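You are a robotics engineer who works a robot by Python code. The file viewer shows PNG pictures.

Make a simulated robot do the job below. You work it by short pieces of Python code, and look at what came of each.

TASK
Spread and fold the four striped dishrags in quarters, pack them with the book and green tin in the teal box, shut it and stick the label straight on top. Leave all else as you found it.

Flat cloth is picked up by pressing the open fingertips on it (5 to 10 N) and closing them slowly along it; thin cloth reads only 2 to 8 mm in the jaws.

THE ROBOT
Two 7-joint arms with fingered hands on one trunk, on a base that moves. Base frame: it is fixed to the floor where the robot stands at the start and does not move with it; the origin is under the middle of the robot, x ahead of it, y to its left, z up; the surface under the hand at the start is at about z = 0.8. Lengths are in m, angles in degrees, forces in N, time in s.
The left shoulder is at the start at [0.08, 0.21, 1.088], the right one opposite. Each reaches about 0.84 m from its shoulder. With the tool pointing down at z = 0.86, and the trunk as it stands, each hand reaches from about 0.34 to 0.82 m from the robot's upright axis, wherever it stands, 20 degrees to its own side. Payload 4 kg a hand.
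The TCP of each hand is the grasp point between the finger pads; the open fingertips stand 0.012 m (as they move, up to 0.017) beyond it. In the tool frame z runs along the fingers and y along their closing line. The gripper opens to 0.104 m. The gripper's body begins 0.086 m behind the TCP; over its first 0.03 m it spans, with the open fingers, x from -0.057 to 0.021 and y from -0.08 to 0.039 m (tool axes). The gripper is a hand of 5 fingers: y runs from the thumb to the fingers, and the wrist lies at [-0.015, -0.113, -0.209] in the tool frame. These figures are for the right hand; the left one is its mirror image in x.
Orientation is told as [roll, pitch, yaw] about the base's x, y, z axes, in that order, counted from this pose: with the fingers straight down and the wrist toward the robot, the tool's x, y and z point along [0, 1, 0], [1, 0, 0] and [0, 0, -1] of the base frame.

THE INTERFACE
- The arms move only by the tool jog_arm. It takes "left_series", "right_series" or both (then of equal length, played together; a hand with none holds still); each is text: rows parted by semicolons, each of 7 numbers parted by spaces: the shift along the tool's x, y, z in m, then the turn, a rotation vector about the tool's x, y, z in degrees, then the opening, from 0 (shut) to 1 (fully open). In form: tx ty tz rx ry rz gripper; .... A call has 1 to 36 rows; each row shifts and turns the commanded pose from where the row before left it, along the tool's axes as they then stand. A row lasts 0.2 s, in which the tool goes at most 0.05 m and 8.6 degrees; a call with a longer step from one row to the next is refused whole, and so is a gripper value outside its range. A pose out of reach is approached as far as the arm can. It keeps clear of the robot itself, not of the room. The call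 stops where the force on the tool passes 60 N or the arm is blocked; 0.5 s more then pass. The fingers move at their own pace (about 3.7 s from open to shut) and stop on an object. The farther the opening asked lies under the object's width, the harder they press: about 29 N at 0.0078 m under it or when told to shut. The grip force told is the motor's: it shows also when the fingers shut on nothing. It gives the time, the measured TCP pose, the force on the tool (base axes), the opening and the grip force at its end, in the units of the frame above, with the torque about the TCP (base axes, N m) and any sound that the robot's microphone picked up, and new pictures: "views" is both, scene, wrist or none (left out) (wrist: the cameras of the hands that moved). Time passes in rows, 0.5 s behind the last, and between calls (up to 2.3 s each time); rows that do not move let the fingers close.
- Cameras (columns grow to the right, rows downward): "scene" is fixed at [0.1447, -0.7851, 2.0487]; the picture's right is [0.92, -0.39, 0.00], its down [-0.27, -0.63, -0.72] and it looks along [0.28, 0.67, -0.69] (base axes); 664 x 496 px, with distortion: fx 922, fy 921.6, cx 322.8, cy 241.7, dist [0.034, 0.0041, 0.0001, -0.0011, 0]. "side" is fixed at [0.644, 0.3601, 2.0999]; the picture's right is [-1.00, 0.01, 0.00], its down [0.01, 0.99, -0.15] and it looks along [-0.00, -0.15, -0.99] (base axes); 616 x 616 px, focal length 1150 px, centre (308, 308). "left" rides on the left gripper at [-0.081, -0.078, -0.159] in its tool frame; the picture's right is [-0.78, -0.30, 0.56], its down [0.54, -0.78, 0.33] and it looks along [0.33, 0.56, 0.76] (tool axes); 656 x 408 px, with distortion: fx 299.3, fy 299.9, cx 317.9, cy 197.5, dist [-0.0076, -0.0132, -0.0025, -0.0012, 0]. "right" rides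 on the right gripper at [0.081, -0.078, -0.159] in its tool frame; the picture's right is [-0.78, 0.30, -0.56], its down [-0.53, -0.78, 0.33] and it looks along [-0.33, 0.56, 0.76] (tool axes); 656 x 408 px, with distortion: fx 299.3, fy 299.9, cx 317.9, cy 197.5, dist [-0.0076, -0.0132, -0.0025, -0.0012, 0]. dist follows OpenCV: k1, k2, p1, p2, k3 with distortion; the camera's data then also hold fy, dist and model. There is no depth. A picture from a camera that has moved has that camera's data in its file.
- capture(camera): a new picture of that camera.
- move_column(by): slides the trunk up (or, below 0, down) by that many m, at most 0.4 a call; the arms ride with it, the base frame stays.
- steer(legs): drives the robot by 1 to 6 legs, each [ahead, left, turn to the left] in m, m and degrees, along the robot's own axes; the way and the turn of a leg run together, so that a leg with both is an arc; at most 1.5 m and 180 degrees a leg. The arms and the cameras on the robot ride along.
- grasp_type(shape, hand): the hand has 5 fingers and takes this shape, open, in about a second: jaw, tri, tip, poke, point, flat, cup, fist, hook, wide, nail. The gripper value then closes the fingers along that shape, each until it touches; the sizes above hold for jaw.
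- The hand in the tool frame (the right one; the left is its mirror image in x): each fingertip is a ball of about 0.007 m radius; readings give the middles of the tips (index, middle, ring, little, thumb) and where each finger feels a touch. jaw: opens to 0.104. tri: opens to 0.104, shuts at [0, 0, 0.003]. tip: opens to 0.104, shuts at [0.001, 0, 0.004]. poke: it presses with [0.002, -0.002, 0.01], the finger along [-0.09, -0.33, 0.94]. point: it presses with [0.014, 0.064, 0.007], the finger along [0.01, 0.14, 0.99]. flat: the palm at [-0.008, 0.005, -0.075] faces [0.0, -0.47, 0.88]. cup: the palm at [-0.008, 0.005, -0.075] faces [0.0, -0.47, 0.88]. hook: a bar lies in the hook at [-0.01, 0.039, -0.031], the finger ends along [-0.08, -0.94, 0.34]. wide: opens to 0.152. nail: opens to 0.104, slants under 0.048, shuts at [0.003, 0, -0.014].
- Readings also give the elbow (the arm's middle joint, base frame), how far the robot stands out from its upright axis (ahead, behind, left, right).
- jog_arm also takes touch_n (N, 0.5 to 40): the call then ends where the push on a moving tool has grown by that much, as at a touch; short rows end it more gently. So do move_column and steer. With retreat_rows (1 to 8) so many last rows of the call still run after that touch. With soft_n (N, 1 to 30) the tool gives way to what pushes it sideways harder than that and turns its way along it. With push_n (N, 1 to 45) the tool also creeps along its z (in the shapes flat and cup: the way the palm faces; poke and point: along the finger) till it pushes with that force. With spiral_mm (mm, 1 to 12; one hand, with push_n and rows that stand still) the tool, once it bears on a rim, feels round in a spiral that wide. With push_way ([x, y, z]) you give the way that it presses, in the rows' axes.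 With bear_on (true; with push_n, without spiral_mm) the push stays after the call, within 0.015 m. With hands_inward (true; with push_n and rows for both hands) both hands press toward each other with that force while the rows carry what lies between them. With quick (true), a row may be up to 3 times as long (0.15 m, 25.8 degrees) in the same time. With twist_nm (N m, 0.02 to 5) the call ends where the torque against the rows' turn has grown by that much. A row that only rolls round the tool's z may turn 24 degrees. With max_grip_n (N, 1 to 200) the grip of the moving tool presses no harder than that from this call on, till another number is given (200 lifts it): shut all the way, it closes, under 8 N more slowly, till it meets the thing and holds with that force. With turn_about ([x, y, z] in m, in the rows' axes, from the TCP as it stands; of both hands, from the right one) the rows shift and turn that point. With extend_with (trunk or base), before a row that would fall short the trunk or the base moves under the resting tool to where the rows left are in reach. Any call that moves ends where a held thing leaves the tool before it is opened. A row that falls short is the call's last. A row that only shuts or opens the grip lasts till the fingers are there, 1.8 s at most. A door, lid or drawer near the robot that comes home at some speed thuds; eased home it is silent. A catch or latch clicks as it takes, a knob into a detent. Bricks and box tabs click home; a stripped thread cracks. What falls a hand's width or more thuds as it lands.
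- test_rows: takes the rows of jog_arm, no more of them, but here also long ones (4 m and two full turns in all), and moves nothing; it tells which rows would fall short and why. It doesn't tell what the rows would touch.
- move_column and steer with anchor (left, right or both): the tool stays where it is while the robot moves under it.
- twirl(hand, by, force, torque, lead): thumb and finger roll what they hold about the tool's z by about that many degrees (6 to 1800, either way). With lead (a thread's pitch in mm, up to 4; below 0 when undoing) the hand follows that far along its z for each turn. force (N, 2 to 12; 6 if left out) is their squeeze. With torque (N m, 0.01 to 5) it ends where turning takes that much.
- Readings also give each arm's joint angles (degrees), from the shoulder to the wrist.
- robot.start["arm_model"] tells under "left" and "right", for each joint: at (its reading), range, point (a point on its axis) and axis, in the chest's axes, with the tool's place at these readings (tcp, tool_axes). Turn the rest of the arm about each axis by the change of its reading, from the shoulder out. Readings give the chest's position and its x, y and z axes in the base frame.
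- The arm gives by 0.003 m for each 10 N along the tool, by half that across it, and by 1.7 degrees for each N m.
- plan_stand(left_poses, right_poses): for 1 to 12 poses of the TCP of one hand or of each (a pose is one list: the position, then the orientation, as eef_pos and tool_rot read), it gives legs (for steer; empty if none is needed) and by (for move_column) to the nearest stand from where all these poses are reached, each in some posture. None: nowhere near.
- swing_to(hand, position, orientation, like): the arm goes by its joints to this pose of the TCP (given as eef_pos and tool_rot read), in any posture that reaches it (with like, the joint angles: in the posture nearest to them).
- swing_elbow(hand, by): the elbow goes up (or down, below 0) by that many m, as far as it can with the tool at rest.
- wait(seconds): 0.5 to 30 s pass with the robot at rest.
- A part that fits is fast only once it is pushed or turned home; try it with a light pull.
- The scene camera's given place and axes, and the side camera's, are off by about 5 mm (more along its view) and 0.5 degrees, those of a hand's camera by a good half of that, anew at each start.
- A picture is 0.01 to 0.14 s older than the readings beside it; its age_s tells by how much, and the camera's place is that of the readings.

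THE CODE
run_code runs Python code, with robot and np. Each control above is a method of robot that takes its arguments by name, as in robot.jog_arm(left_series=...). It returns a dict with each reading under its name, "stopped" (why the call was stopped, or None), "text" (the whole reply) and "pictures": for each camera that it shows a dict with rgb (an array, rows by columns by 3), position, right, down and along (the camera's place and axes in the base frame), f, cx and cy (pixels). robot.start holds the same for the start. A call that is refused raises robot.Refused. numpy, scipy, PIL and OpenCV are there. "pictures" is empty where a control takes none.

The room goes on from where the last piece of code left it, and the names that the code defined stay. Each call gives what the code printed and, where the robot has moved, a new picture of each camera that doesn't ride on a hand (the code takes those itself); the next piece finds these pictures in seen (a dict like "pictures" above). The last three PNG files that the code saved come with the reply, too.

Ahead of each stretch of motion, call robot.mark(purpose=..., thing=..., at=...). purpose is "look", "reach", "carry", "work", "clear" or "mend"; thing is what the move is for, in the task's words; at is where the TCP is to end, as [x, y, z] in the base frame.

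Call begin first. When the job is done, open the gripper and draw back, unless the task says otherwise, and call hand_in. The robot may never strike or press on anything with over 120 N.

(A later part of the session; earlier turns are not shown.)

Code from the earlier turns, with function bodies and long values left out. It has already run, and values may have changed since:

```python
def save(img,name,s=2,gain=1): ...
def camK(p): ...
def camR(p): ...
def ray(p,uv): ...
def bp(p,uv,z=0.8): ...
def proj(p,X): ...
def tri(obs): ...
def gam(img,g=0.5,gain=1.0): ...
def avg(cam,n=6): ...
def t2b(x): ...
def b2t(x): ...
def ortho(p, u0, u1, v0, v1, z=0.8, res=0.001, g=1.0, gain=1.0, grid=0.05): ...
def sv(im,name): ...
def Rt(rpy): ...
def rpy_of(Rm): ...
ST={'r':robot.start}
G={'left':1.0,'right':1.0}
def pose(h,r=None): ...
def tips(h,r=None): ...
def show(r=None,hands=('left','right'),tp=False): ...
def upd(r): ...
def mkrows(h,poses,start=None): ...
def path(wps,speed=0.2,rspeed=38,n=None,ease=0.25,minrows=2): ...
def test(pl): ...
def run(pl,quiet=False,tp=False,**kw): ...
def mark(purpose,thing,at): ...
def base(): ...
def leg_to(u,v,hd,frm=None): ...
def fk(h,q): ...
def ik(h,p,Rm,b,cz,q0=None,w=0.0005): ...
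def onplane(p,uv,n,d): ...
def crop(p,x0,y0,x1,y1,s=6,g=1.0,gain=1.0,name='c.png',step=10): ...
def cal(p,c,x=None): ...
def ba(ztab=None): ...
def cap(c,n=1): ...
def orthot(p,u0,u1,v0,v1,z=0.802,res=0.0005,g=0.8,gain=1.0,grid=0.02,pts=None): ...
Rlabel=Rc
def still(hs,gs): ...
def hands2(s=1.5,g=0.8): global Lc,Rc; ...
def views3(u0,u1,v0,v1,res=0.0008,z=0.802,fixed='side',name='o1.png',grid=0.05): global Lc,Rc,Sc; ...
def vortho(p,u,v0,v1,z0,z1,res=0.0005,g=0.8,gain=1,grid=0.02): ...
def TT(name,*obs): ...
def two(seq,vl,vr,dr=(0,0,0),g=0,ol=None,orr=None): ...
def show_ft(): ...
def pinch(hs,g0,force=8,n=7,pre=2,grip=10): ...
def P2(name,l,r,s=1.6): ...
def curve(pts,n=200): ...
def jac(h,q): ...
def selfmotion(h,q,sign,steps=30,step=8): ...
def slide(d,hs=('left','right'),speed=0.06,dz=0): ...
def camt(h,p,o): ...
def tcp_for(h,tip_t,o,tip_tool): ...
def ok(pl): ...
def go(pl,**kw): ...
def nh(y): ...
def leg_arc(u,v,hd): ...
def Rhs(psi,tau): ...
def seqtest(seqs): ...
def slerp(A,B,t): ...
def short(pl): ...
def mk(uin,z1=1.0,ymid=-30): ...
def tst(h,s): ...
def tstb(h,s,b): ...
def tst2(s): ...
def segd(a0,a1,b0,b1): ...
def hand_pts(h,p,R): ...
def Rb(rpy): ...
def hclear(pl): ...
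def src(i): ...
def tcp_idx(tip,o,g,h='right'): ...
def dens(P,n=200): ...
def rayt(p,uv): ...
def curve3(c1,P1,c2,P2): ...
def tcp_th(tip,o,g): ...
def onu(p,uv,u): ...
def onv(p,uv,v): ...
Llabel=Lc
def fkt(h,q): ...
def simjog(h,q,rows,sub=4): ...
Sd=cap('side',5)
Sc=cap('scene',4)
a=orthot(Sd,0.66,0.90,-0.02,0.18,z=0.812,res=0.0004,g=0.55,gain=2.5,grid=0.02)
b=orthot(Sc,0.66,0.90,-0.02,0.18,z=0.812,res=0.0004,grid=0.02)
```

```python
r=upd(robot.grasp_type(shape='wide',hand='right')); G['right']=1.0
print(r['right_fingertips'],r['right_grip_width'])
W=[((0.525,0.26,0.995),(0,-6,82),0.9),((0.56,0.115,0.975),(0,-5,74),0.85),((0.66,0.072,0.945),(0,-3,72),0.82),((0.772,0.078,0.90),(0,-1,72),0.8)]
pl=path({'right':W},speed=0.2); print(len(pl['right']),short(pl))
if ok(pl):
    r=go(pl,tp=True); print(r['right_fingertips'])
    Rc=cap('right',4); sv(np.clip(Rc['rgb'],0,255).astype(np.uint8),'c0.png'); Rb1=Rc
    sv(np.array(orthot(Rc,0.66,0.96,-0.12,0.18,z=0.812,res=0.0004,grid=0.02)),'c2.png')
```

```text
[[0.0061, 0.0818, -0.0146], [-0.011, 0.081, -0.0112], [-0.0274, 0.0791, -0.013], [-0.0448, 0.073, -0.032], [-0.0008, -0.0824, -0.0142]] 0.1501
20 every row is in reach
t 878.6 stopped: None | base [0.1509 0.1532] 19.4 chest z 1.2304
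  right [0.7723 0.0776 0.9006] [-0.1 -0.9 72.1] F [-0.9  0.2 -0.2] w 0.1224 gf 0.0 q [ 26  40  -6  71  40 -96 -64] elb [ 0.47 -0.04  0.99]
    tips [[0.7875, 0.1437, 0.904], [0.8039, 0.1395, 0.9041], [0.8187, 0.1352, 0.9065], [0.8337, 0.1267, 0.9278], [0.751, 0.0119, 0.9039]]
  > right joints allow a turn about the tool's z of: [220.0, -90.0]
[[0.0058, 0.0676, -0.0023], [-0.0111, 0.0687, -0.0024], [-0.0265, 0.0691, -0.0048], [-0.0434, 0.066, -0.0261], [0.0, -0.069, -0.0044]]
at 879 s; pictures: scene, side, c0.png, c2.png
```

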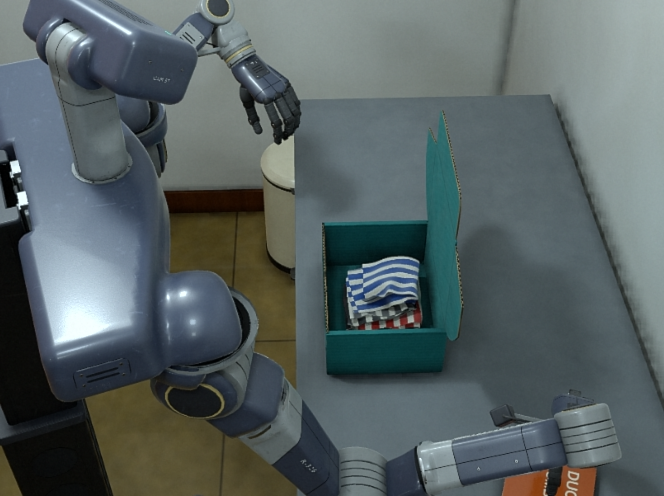

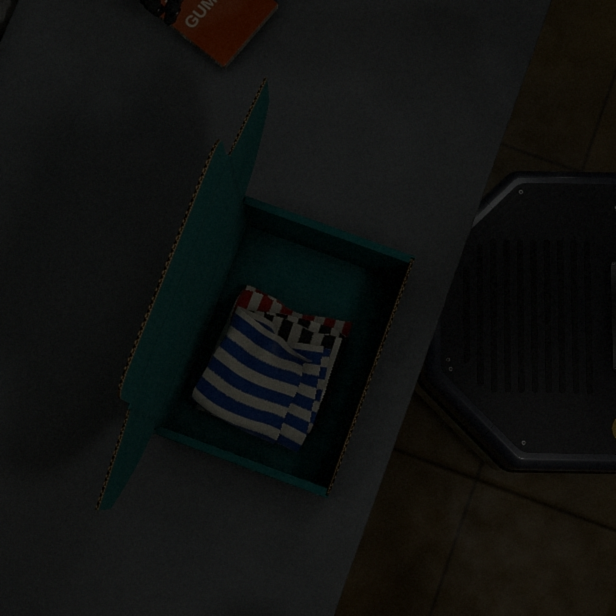

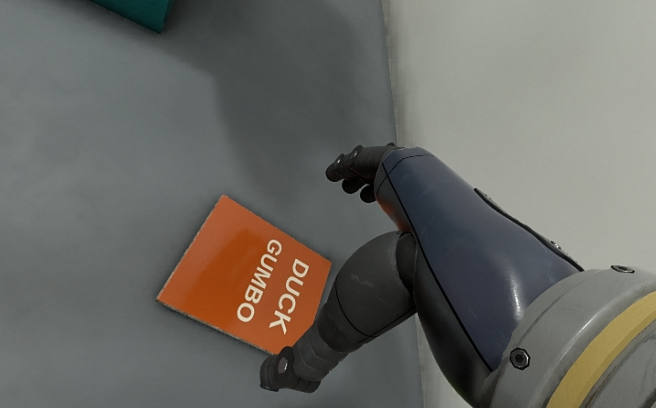

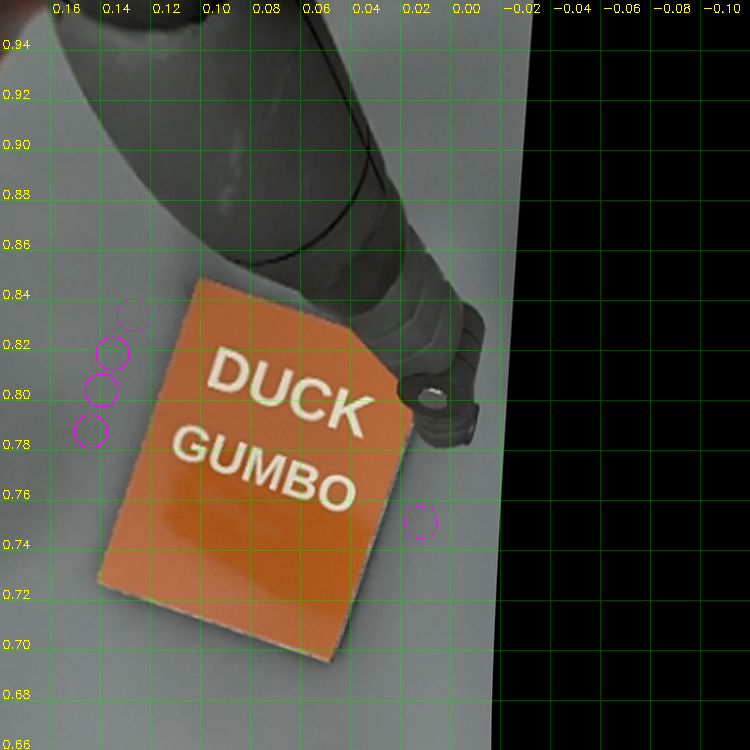

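```python
o=(0,0,71.5)
pl=path({'right':[((0.7715,0.075,0.84),o,0.78),((0.7715,0.075,0.8112),o,0.76)]},speed=0.09)
mark('reach','book',(0.7715,0.075,0.811))
r=go(pl,tp=True)
r=upd(robot.jog_arm(**still(['right'],[0.68,0.6,0.5,0.5]),max_grip_n=16)); G['right']=0.5; show(r,hands=('right',),tp=True)
print(r['right_fingertips'],r.get('right_touch'))
Rc=cap('right',3); sv(np.clip(Rc['rgb'],0,255).astype(np.uint8),'c0.png')
```

```text
t 880.5 stopped: None | base [0.1509 0.1532] 19.4 chest z 1.2304
  right [0.7715 0.0753 0.8113] [ 0.2 -0.3 71.6] F [-1.   0.  -0.2] w 0.1159 gf 0.0 q [ 26  35  -6  61  39 -84 -73] elb [ 0.45 -0.04  0.97]
    tips [[0.7862, 0.1389, 0.8121], [0.8019, 0.1328, 0.8108], [0.8179, 0.1289, 0.8138], [0.8322, 0.1217, 0.8343], [0.7511, 0.0145, 0.8115]]
  > right joints allow a turn about the tool's z of: [200.0, -60.0]
t 881.9 stopped: None | base [0.1509 0.1532] 19.4 chest z 1.2304
  right [0.7716 0.0754 0.8123] [ 0.2 -0.3 71.6] F [-0.9  0.6  1.3] w 0.096 gf 15.4 q [ 26  35  -6  61  39 -84 -73] elb [ 0.45 -0.04  0.97]
    tips [[0.784, 0.1312, 0.8094], [0.8001, 0.1259, 0.8088], [0.8154, 0.1202, 0.8122], [0.8283, 0.1111, 0.8284], [0.7534, 0.0243, 0.8087]]
  > left_mean force: [-0.92, 1.56, 0.01]
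  > right_mean force: [-0.95, 0.5, 0.57]
  > right_touch: [[0.0058, 0.052, 0.0012], [-0.0106, 0.0521, 0.0042], [-0.027, 0.0508, -0.0004], -, [0.0009, -0.049, 0.0006]]
  > right joints allow a turn about the tool's z of: [200.0, -60.0]
[[0.0058, 0.0568, 0.0032], [-0.0111, 0.0568, 0.0038], [-0.0274, 0.0563, 0.0003], [-0.0425, 0.0518, -0.016], [0.0011, -0.0543, 0.0033]] [[0.0058, 0.052, 0.0012], [-0.0106, 0.0521, 0.0042], [-0.027, 0.0508, -0.0004], None, [0.0009, -0.049, 0.0006]]
at 882 s; pictures: scene, side, c0.png
```

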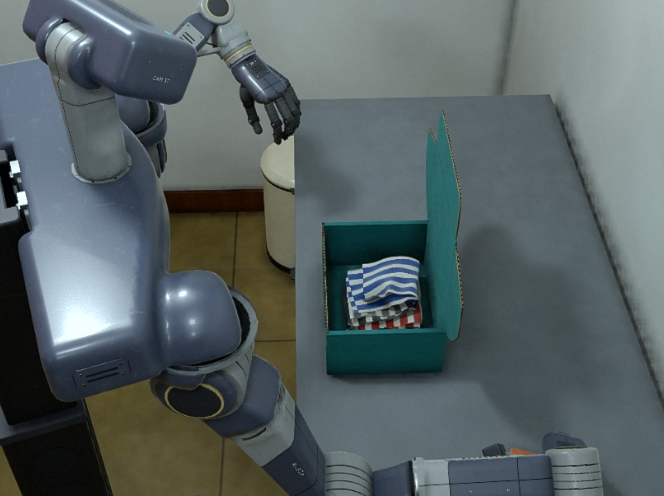

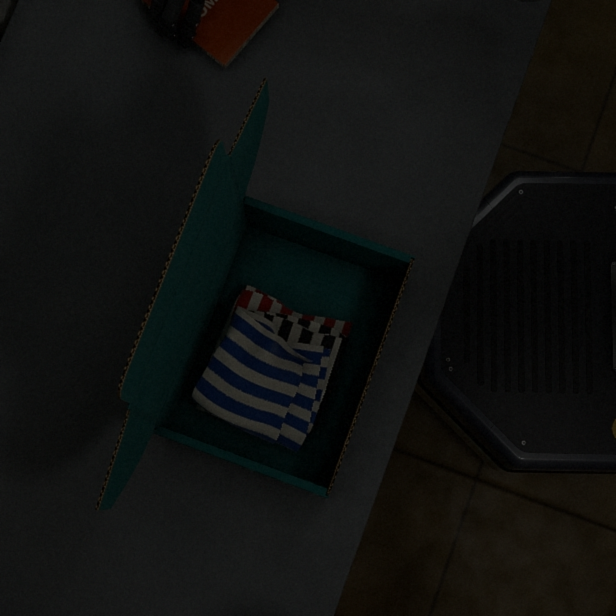

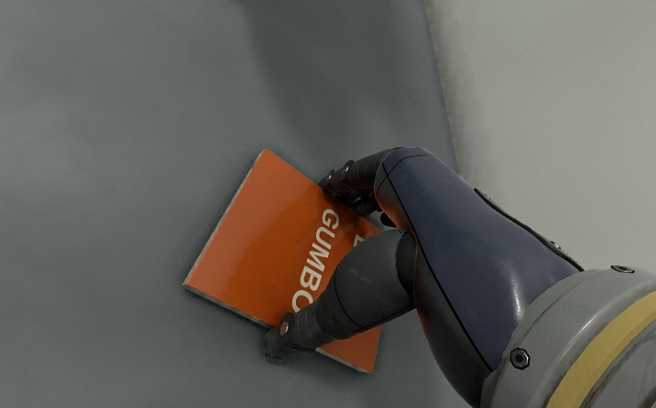

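```python
mark('carry','book into the teal box',(0.545,0.465,0.865))
pl=path({'right':[((0.7715,0.075,0.83),None,None),((0.765,0.075,0.865),None,None)]},speed=0.07)
r=go(pl,tp=True); print(r.get('right_touch'))
Rc=cap('right',3); sv(np.clip(Rc['rgb'],0,255).astype(np.uint8),'c0.png')
```

```text
t 883.6 stopped: None | base [0.1509 0.1532] 19.4 chest z 1.2304
  right [0.7646 0.0754 0.8642] [ 0.2 -0.3 71.5] F [ 0.8 -1.1 -1.9] w 0.0963 gf 16.1 q [ 26  36  -6  69  39 -92 -67] elb [ 0.46 -0.04  0.98]
    tips [[0.7768, 0.13, 0.8608], [0.7923, 0.1253, 0.8602], [0.8087, 0.1193, 0.8642], [0.8214, 0.1109, 0.8803], [0.7477, 0.0228, 0.8608]]
  > right_touch: [[0.0064, 0.0516, 0.0015], [-0.0111, 0.0514, 0.004], [-0.0273, 0.0509, -0.0001], -, [-0.0003, -0.0489, 0.0]]
  > right joints allow a turn about the tool's z of: [220.0, -80.0]
[[0.0064, 0.0516, 0.0015], [-0.0111, 0.0514, 0.004], [-0.0273, 0.0509, -0.0001], None, [-0.0003, -0.0489, 0.0]]
at 884 s; pictures: scene, side, c0.png
```

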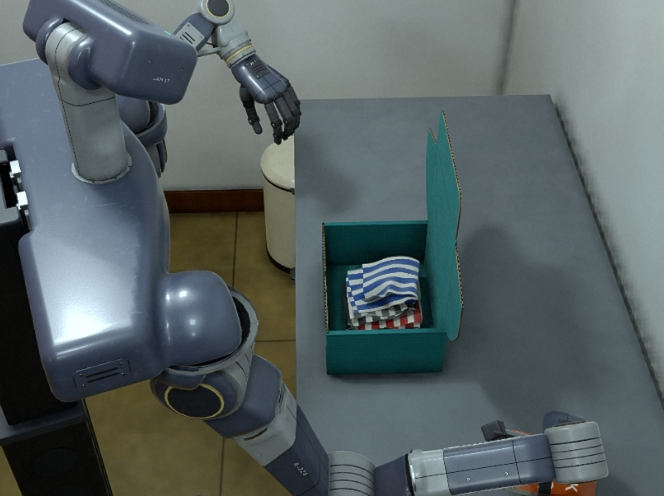

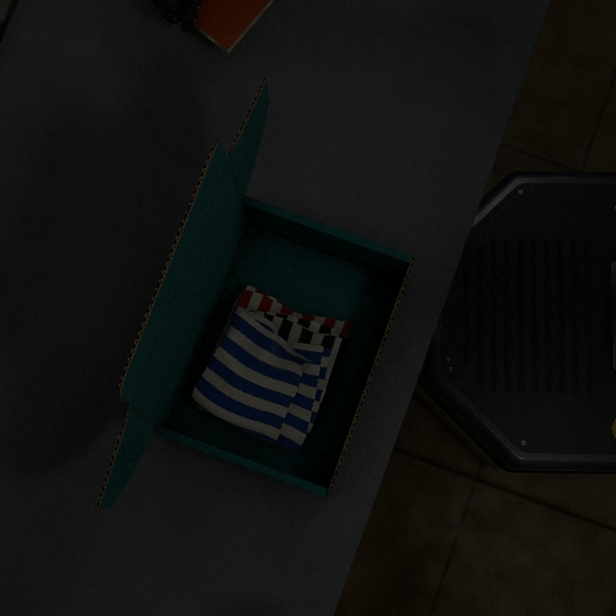

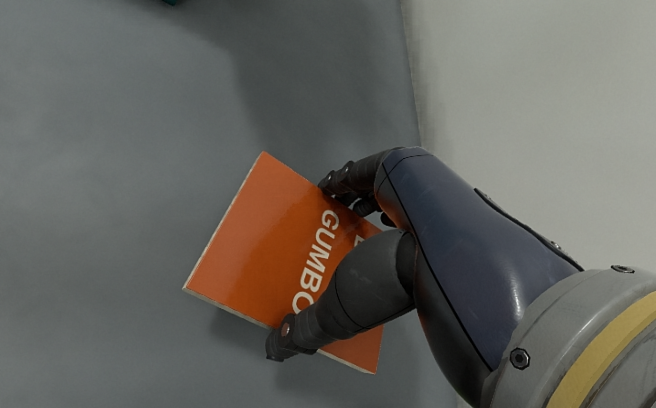

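```python
W=[((0.67,0.07,0.925),(0,0,74),None),((0.555,0.10,0.955),(0,0,84),None),((0.538,0.28,0.96),(0,0,90),None),((0.543,0.44,0.955),(0,0,90),None),((0.548,0.472,0.905),(0,0,90),None)]
pl=path({'right':W},speed=0.17); print(len(pl['right']),short(pl))
if ok(pl):
    r=go(pl,tp=True); print(r.get('right_touch'))
    hands2(1.5)
    Sd=cap('side',4); crop(Sd,100,150,450,520,s=2.5,g=0.6,gain=2.5,name='c1.png')
```

```text
25 every row is in reach
t 888.9 stopped: None | base [0.1509 0.1532] 19.4 chest z 1.2305
  right [0.5484 0.4726 0.903 ] [ 0.1  0.4 89.8] F [ 0.8 -1.  -0.3] w 0.096 gf 15.8 q [-12  48 -43  69  42 -70 -18] elb [0.49 0.08 1.02]
    tips [[0.5428, 0.5282, 0.8989], [0.559, 0.5286, 0.8983], [0.5764, 0.5283, 0.901], [0.5911, 0.5243, 0.9186], [0.5488, 0.4173, 0.9003]]
  > right_touch: [[0.0064, 0.0511, 0.0015], [-0.0115, 0.0502, 0.0046], [-0.0276, 0.0512, 0.0007], -, [-0.0006, -0.0492, -0.0001]]
  > right joints allow a turn about the tool's z of: [140.0, -70.0]
  off goal right [ 0.0004  0.0006 -0.002 ]
[[0.0064, 0.0511, 0.0015], [-0.0115, 0.0502, 0.0046], [-0.0276, 0.0512, 0.0007], None, [-0.0006, -0.0492, -0.0001]]
at 889 s; pictures: scene, side, hands.png, c1.png
```

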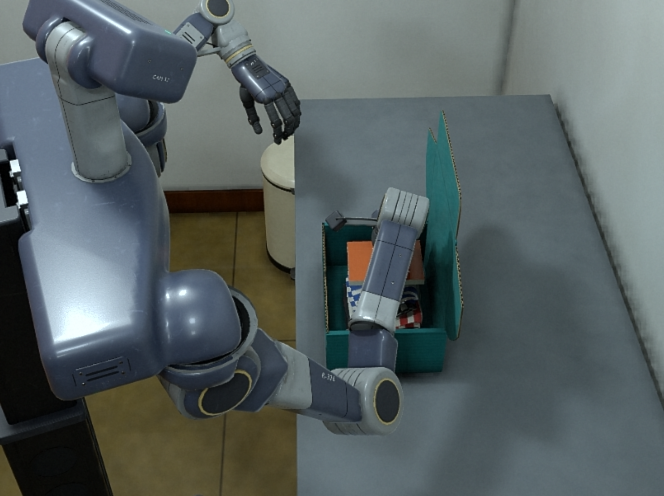

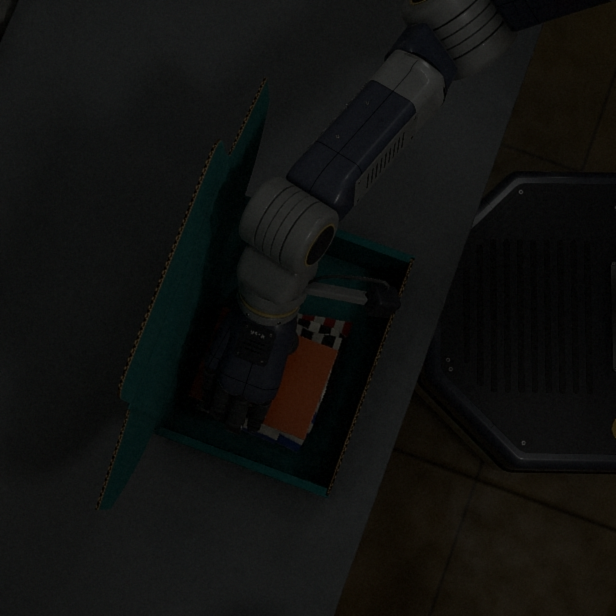

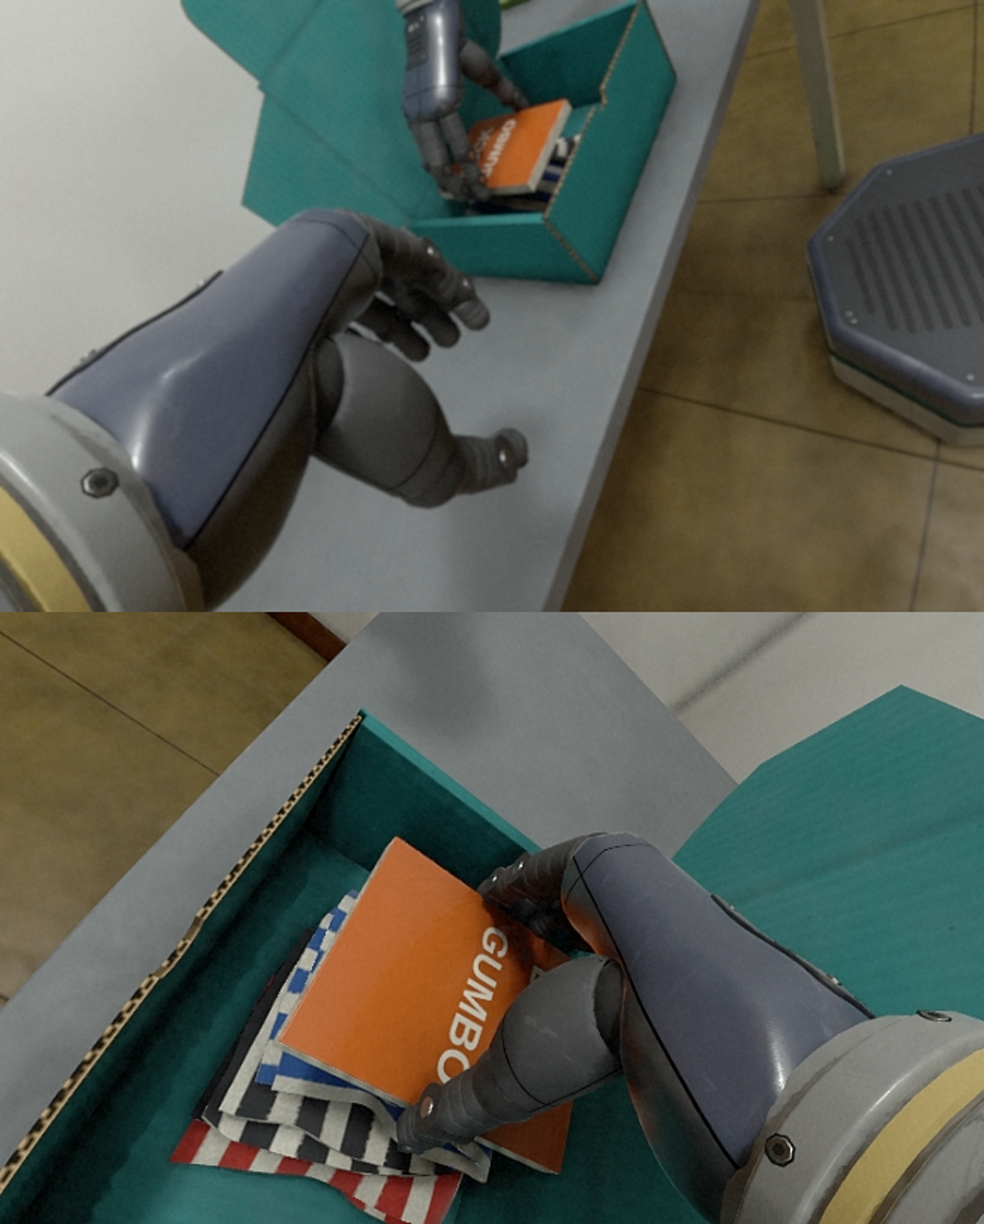

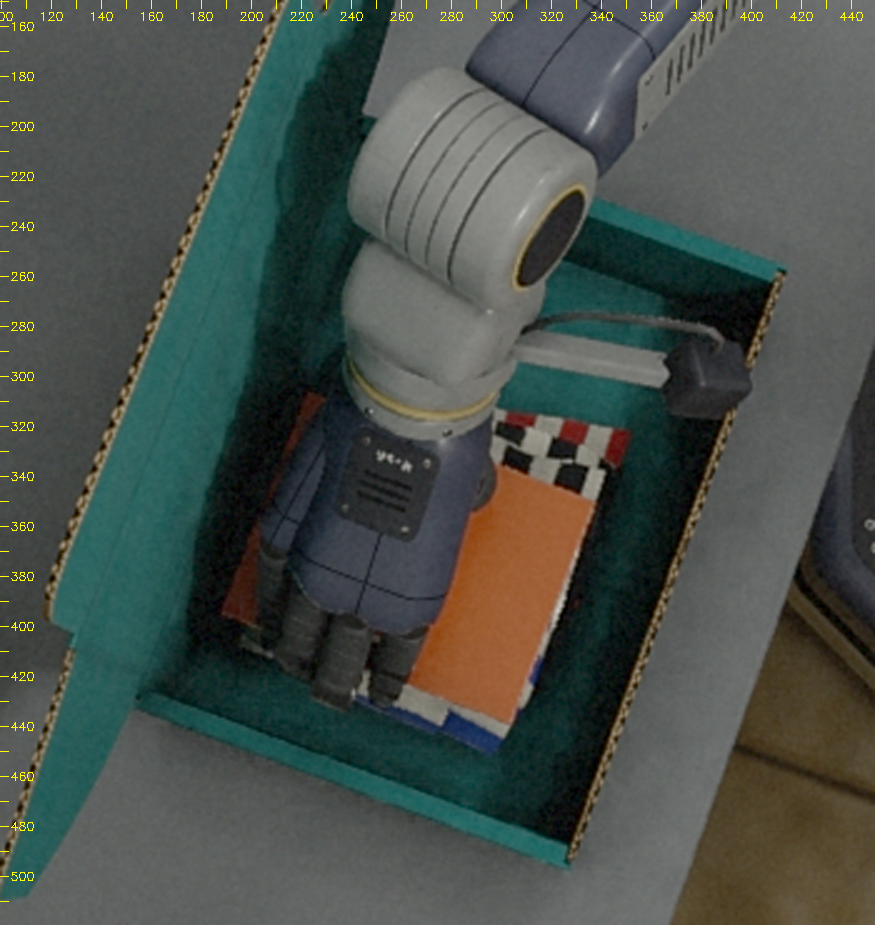

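```python
o=(0,0,90)
pl=path({'right':[((0.55,0.473,0.878),o,None),((0.55,0.467,0.858),o,None)]},speed=0.04)
pl['right']+= [pl['right'][-1]]*2
r=go(pl,tp=True,touch_n=6); print(r.get('right_touch'))
hands2(1.5)
```

```text
t 891.5 stopped: None | base [0.1509 0.1532] 19.4 chest z 1.2305
  right [0.5503 0.467  0.8582] [-0.5 -0.1 90.3] F [0.8 0.7 0.3] w 0.096 gf 15.9 q [-11  43 -43  66  41 -64 -22] elb [0.47 0.07 1.  ]
    tips [[0.5443, 0.5226, 0.8545], [0.5605, 0.5232, 0.8541], [0.5779, 0.523, 0.8569], [0.5924, 0.519, 0.8747], [0.5513, 0.4117, 0.855]]
  > left_mean force: [-1.15, 1.62, 0.4]
  > right_mean force: [1.0, 0.43, 0.14]
  > right_touch: [[0.0062, 0.0515, 0.0011], [-0.0103, 0.051, 0.0037], [-0.0271, 0.0516, 0.0008], -, [-0.0001, -0.0485, 0.0007]]
  > right joints allow a turn about the tool's z of: [130.0, -60.0]
[[0.0062, 0.0515, 0.0011], [-0.0103, 0.051, 0.0037], [-0.0271, 0.0516, 0.0008], None, [-0.0001, -0.0485, 0.0007]]
at 892 s; pictures: scene, side, hands.png
```

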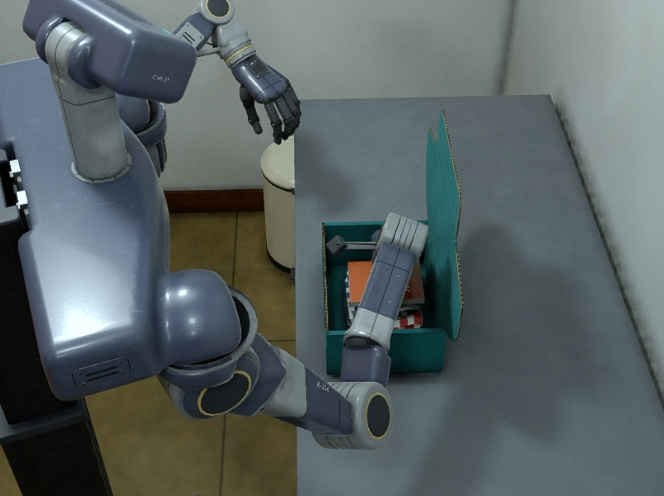

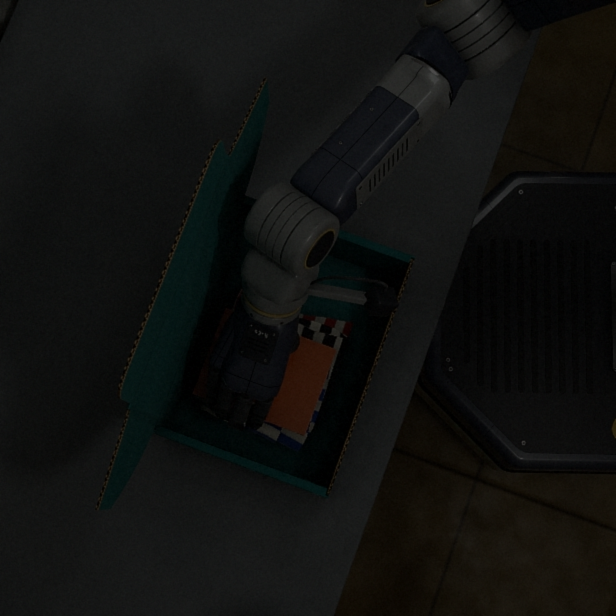

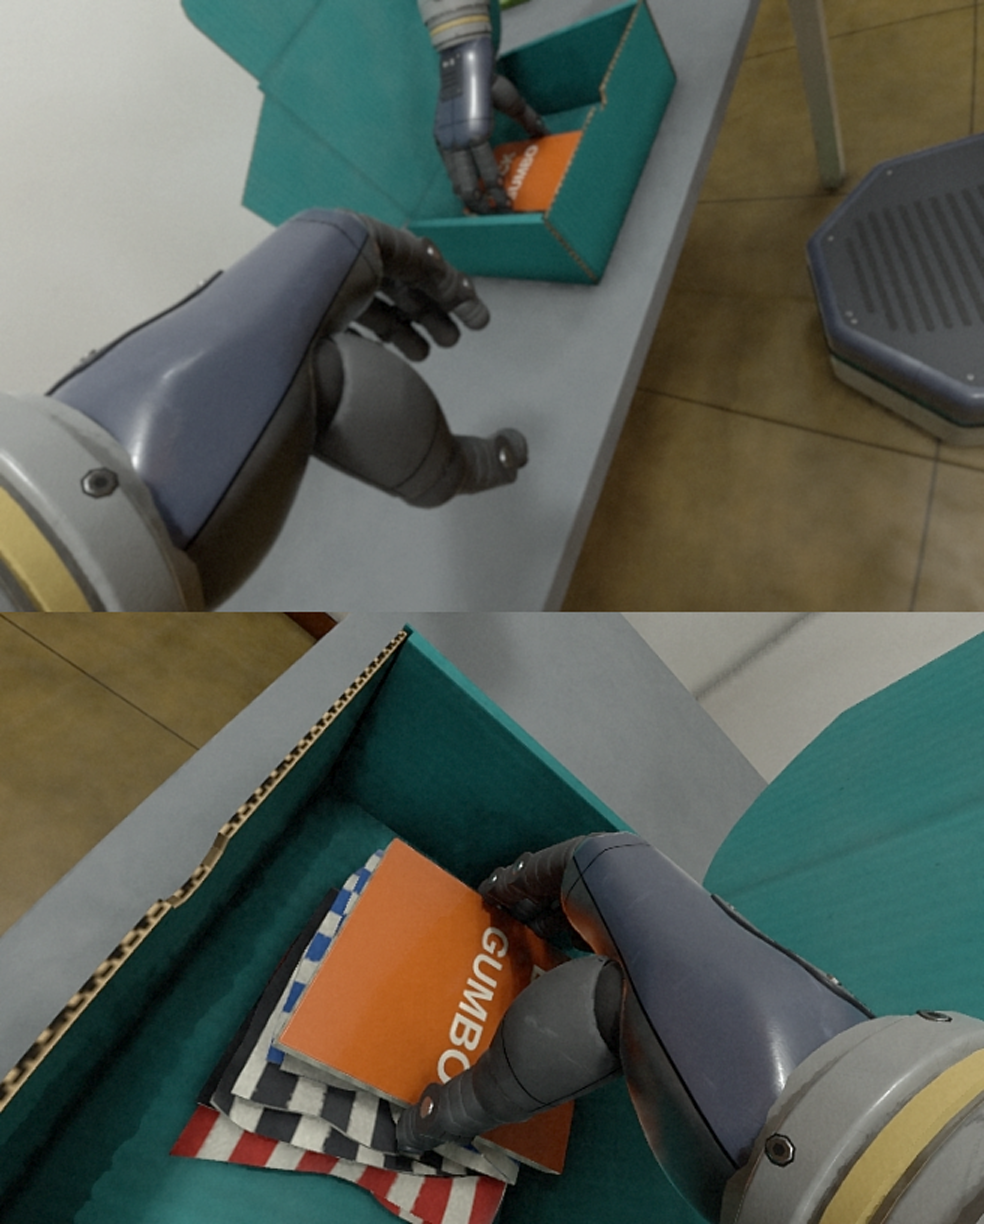

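```python
pl=path({'right':[((0.55,0.465,0.847),o,None)]},n=4)
pl['right']+= [pl['right'][-1]]*2
r=go(pl,tp=True,touch_n=5); print(r.get('right_touch'))
Rc=cap('right',3); crop(Rc,100,130,400,408,s=3,g=0.8,name='c1.png');
```

```text
t 892.9 stopped: None | base [0.1509 0.1532] 19.4 chest z 1.2305
  right [0.5499 0.465  0.8474] [ 0.   0.  89.8] F [0.4 0.6 1. ] w 0.0955 gf 15.7 q [-11  42 -43  66  41 -63 -22] elb [0.47 0.07 1.  ]
    tips [[0.5454, 0.5213, 0.8434], [0.5623, 0.5214, 0.8437], [0.5779, 0.5207, 0.8458], [0.5926, 0.5167, 0.8634], [0.5503, 0.4097, 0.8443]]
  > left_mean force: [-1.13, 1.65, 0.38]
  > right_mean force: [0.39, 0.71, 1.23]
  > right_touch: [[0.006, 0.051, 0.0016], [-0.0121, 0.0511, 0.0047], [-0.0264, 0.051, 0.0015], -, [0.0003, -0.0493, -0.0008]]
  > right joints allow a turn about the tool's z of: [130.0, -60.0]
[[0.006, 0.051, 0.0016], [-0.0121, 0.0511, 0.0047], [-0.0264, 0.051, 0.0015], None, [0.0003, -0.0493, -0.0008]]
at 893 s; pictures: scene, side, c1.png
```

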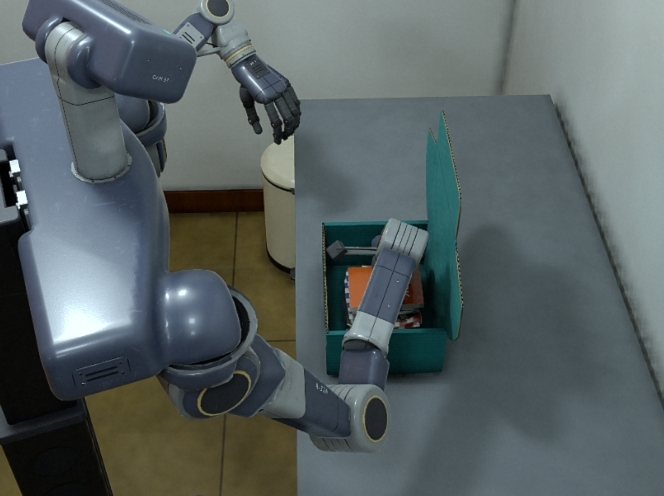

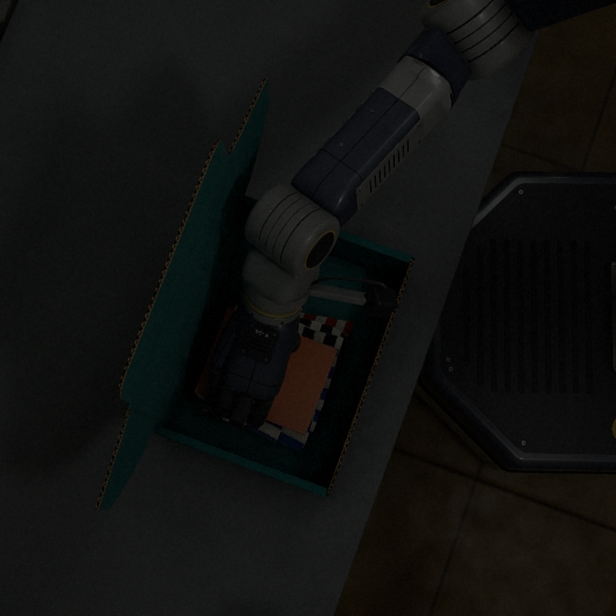

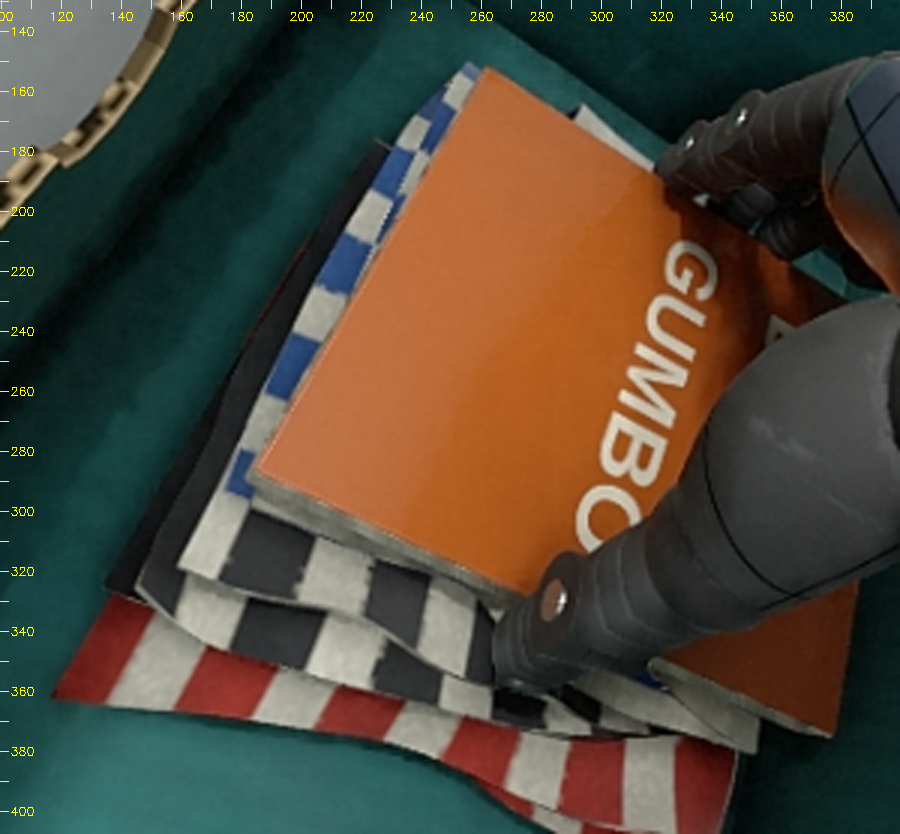

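```python
p,R_=pose('right')
mark('clear','book',(0.545,0.46,0.95))
rows=[(p,R_,0.70),(p+[0,-0.001,0.001],R_,0.75),(p+[0,-0.002,0.008],R_,0.75),(p+[0,-0.003,0.025],R_,0.75),(p+[-0.002,-0.005,0.055],R_,0.75),(p+[-0.004,-0.01,0.085],R_,0.72)]
r=go({'right':rows},tp=True)
Rc=cap('right',3); Rin=Rc; crop(Rc,60,130,400,408,s=3,g=0.8,name='c1.png');
W=[((0.535,0.38,0.965),(0,0,88),0.65),((0.535,0.22,0.97),(0,0,84),0.6),((0.575,0.09,0.965),(-2,0,80),0.55),((0.73,0.0,0.945),(-6,0,77),0.5),((0.862,-0.052,0.905),(-8,0,76),0.5)]
pl=path({'right':W},speed=0.22); print(len(pl['right']),short(pl))
if ok(pl):
    mark('reach','green tin',(0.865,-0.055,0.812))
    r=go(pl,tp=True)
    Rc=cap('right',4); Rt1=Rc; sv(np.clip(Rc['rgb'],0,255).astype(np.uint8),'c0.png')
    sv(np.array(orthot(Rc,0.72,0.96,-0.16,0.04,z=0.814,res=0.0003,grid=0.02)),'c2.png')
```

```text
t 895.6 stopped: None | base [0.1509 0.1532] 19.4 chest z 1.2302
  right [0.5466 0.4546 0.9325] [ 0.1  0.  89.7] F [-0.7 -0.2 -1.9] w 0.1106 gf 0.1 q [ -9  48 -43  76  43 -76 -16] elb [0.49 0.07 1.02]
    tips [[0.5407, 0.5134, 0.9302], [0.558, 0.5153, 0.9298], [0.5738, 0.5164, 0.9333], [0.5903, 0.513, 0.9536], [0.5471, 0.4018, 0.9297]]
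  > right joints allow a turn about the tool's z of: [150.0, -80.0]
22 every row is in reach
t 900.5 stopped: None | base [0.1509 0.1532] 19.4 chest z 1.2303
  right [ 0.8629 -0.051   0.9036] [-7.6 -0.2 76.2] F [-1.4 -0.2 -0.2] w 0.0784 gf 0.1 q [ 42  60 -23  38  57 -85 -87] elb [ 0.53 -0.12  1.07]
    tips [[0.8685, -0.0055, 0.8982], [0.8843, -0.0082, 0.9021], [0.8994, -0.0125, 0.9072], [0.914, -0.0151, 0.9232], [0.8539, -0.0952, 0.9003]]
  > right joints allow a turn about the tool's z of: [190.0, -20.0]
at 901 s; pictures: scene, side, c1.png, c0.png, c2.png
```

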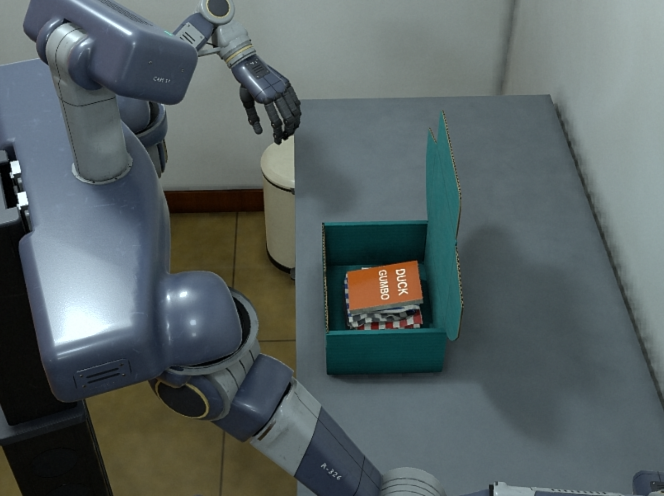

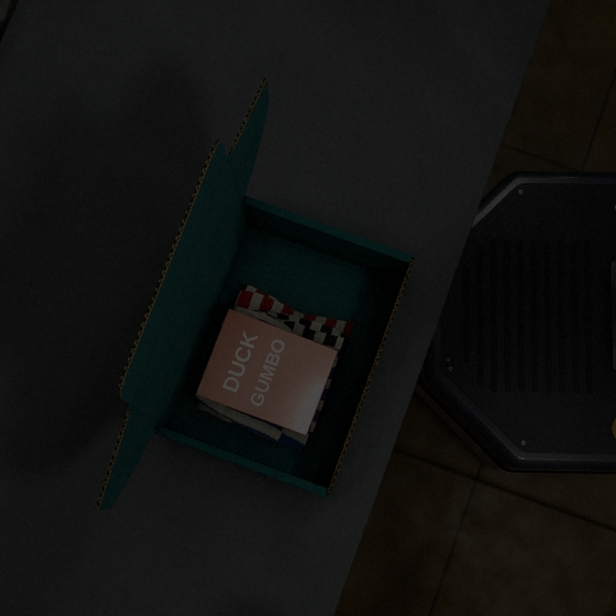

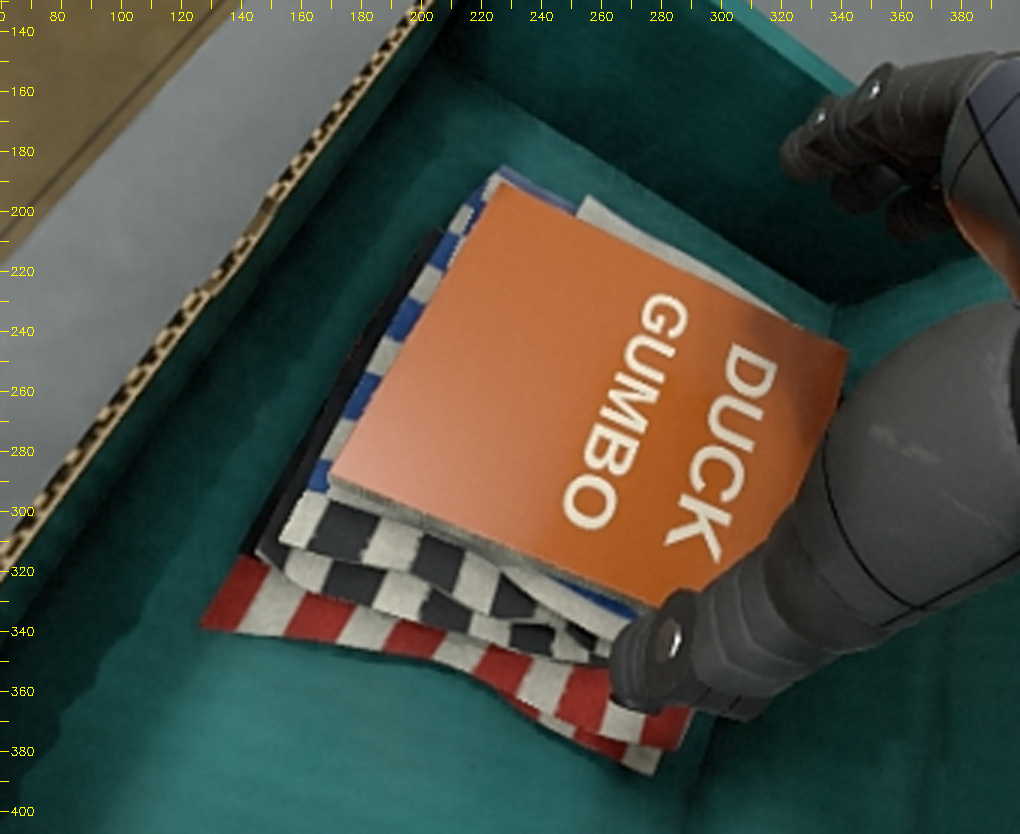

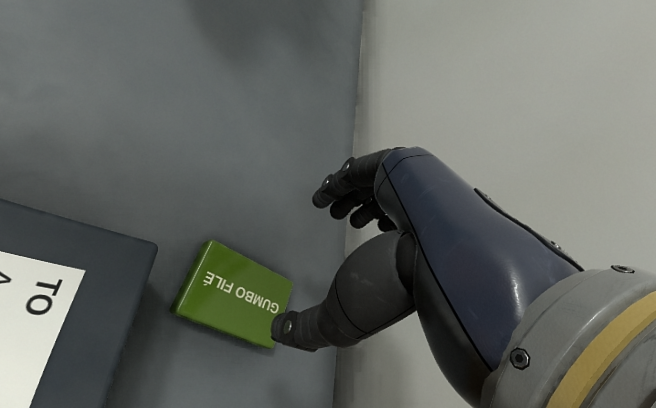

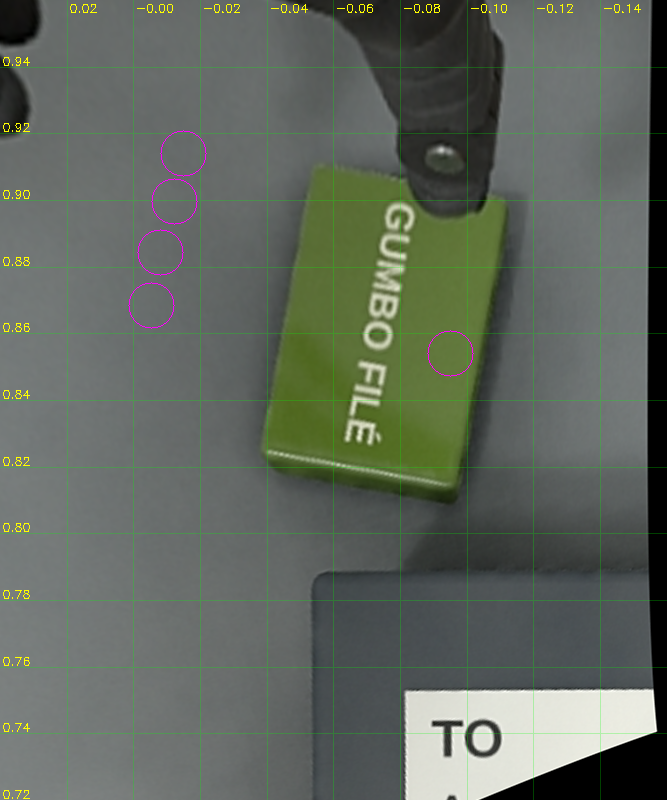

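```python
Rc=cap('right',2); Sc=cap('scene',2); Dc=cap('side',2)
sv(Rc['rgb'].astype(np.uint8),'a.png')
sv(Sc['rgb'].astype(np.uint8),'b.png')
crop(Dc,0,0,616,616,s=1.5,g=0.55,gain=2.5,name='c.png')
show(ST['r'])
print(tips('right'))
import inspect
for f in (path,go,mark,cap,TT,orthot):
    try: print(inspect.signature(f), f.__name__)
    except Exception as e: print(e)
```

```text
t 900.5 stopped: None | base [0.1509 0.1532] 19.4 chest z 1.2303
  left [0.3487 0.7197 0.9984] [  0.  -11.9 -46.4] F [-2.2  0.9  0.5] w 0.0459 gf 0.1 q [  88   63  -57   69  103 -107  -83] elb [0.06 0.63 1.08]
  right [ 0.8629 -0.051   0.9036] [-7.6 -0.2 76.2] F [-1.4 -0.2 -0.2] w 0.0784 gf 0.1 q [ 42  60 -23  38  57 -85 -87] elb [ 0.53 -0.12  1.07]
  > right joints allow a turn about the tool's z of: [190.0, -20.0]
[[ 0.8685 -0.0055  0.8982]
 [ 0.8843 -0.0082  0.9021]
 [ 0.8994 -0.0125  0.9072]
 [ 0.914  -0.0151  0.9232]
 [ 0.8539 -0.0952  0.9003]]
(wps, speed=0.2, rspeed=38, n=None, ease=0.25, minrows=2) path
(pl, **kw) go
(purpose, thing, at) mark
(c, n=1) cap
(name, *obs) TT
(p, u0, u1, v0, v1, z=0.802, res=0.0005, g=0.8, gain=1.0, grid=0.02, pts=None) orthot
at 901 s; pictures: a.png, b.png, c.png
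```

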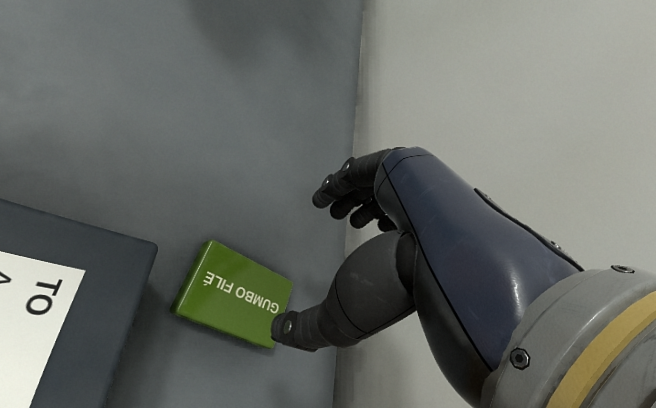

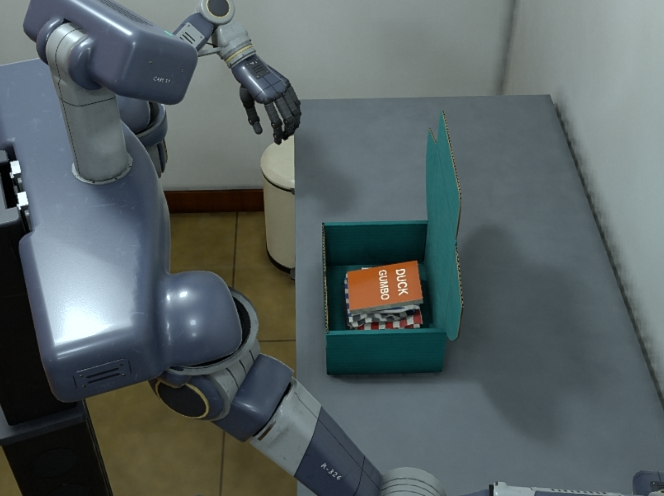

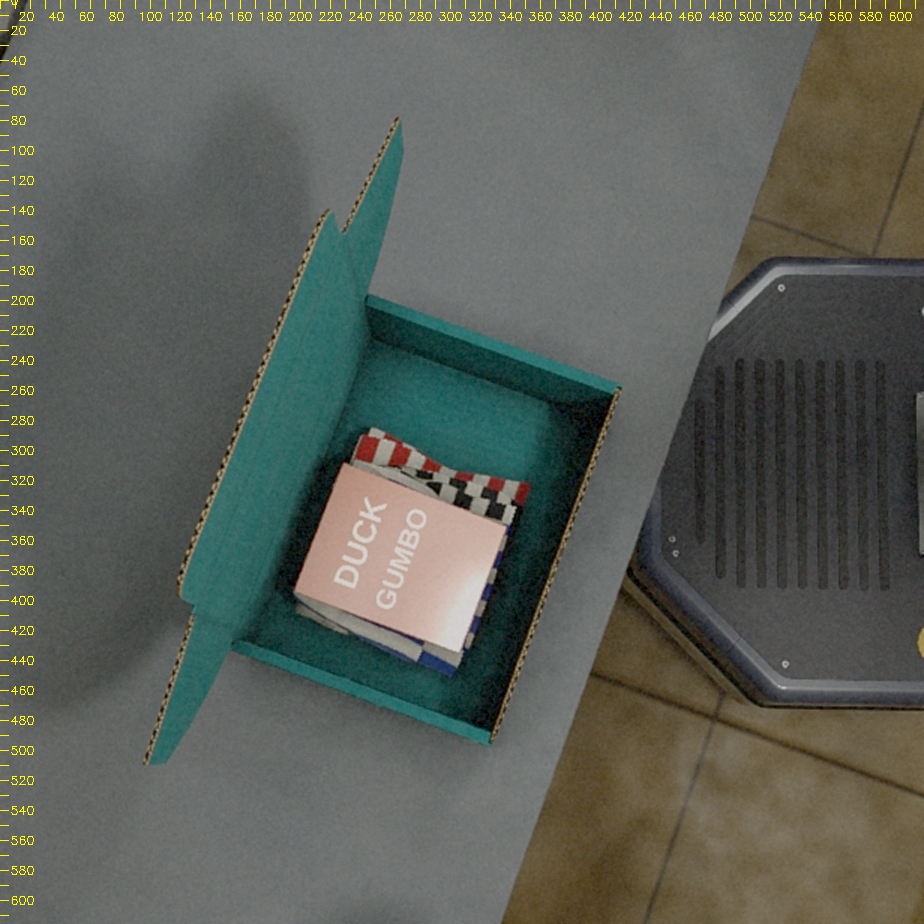

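```python
crop(Rc,150,220,320,370,s=6,g=0.8,gain=1.5,name='a.png')
sv(Rt1['rgb'].astype(np.uint8),'b.png')
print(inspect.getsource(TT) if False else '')
print(b2t(np.array(Rc['position'])),b2t(np.array(Rt1['position'])))
```

```text
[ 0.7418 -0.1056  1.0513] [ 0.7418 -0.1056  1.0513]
at 901 s; pictures: a.png, b.png
```

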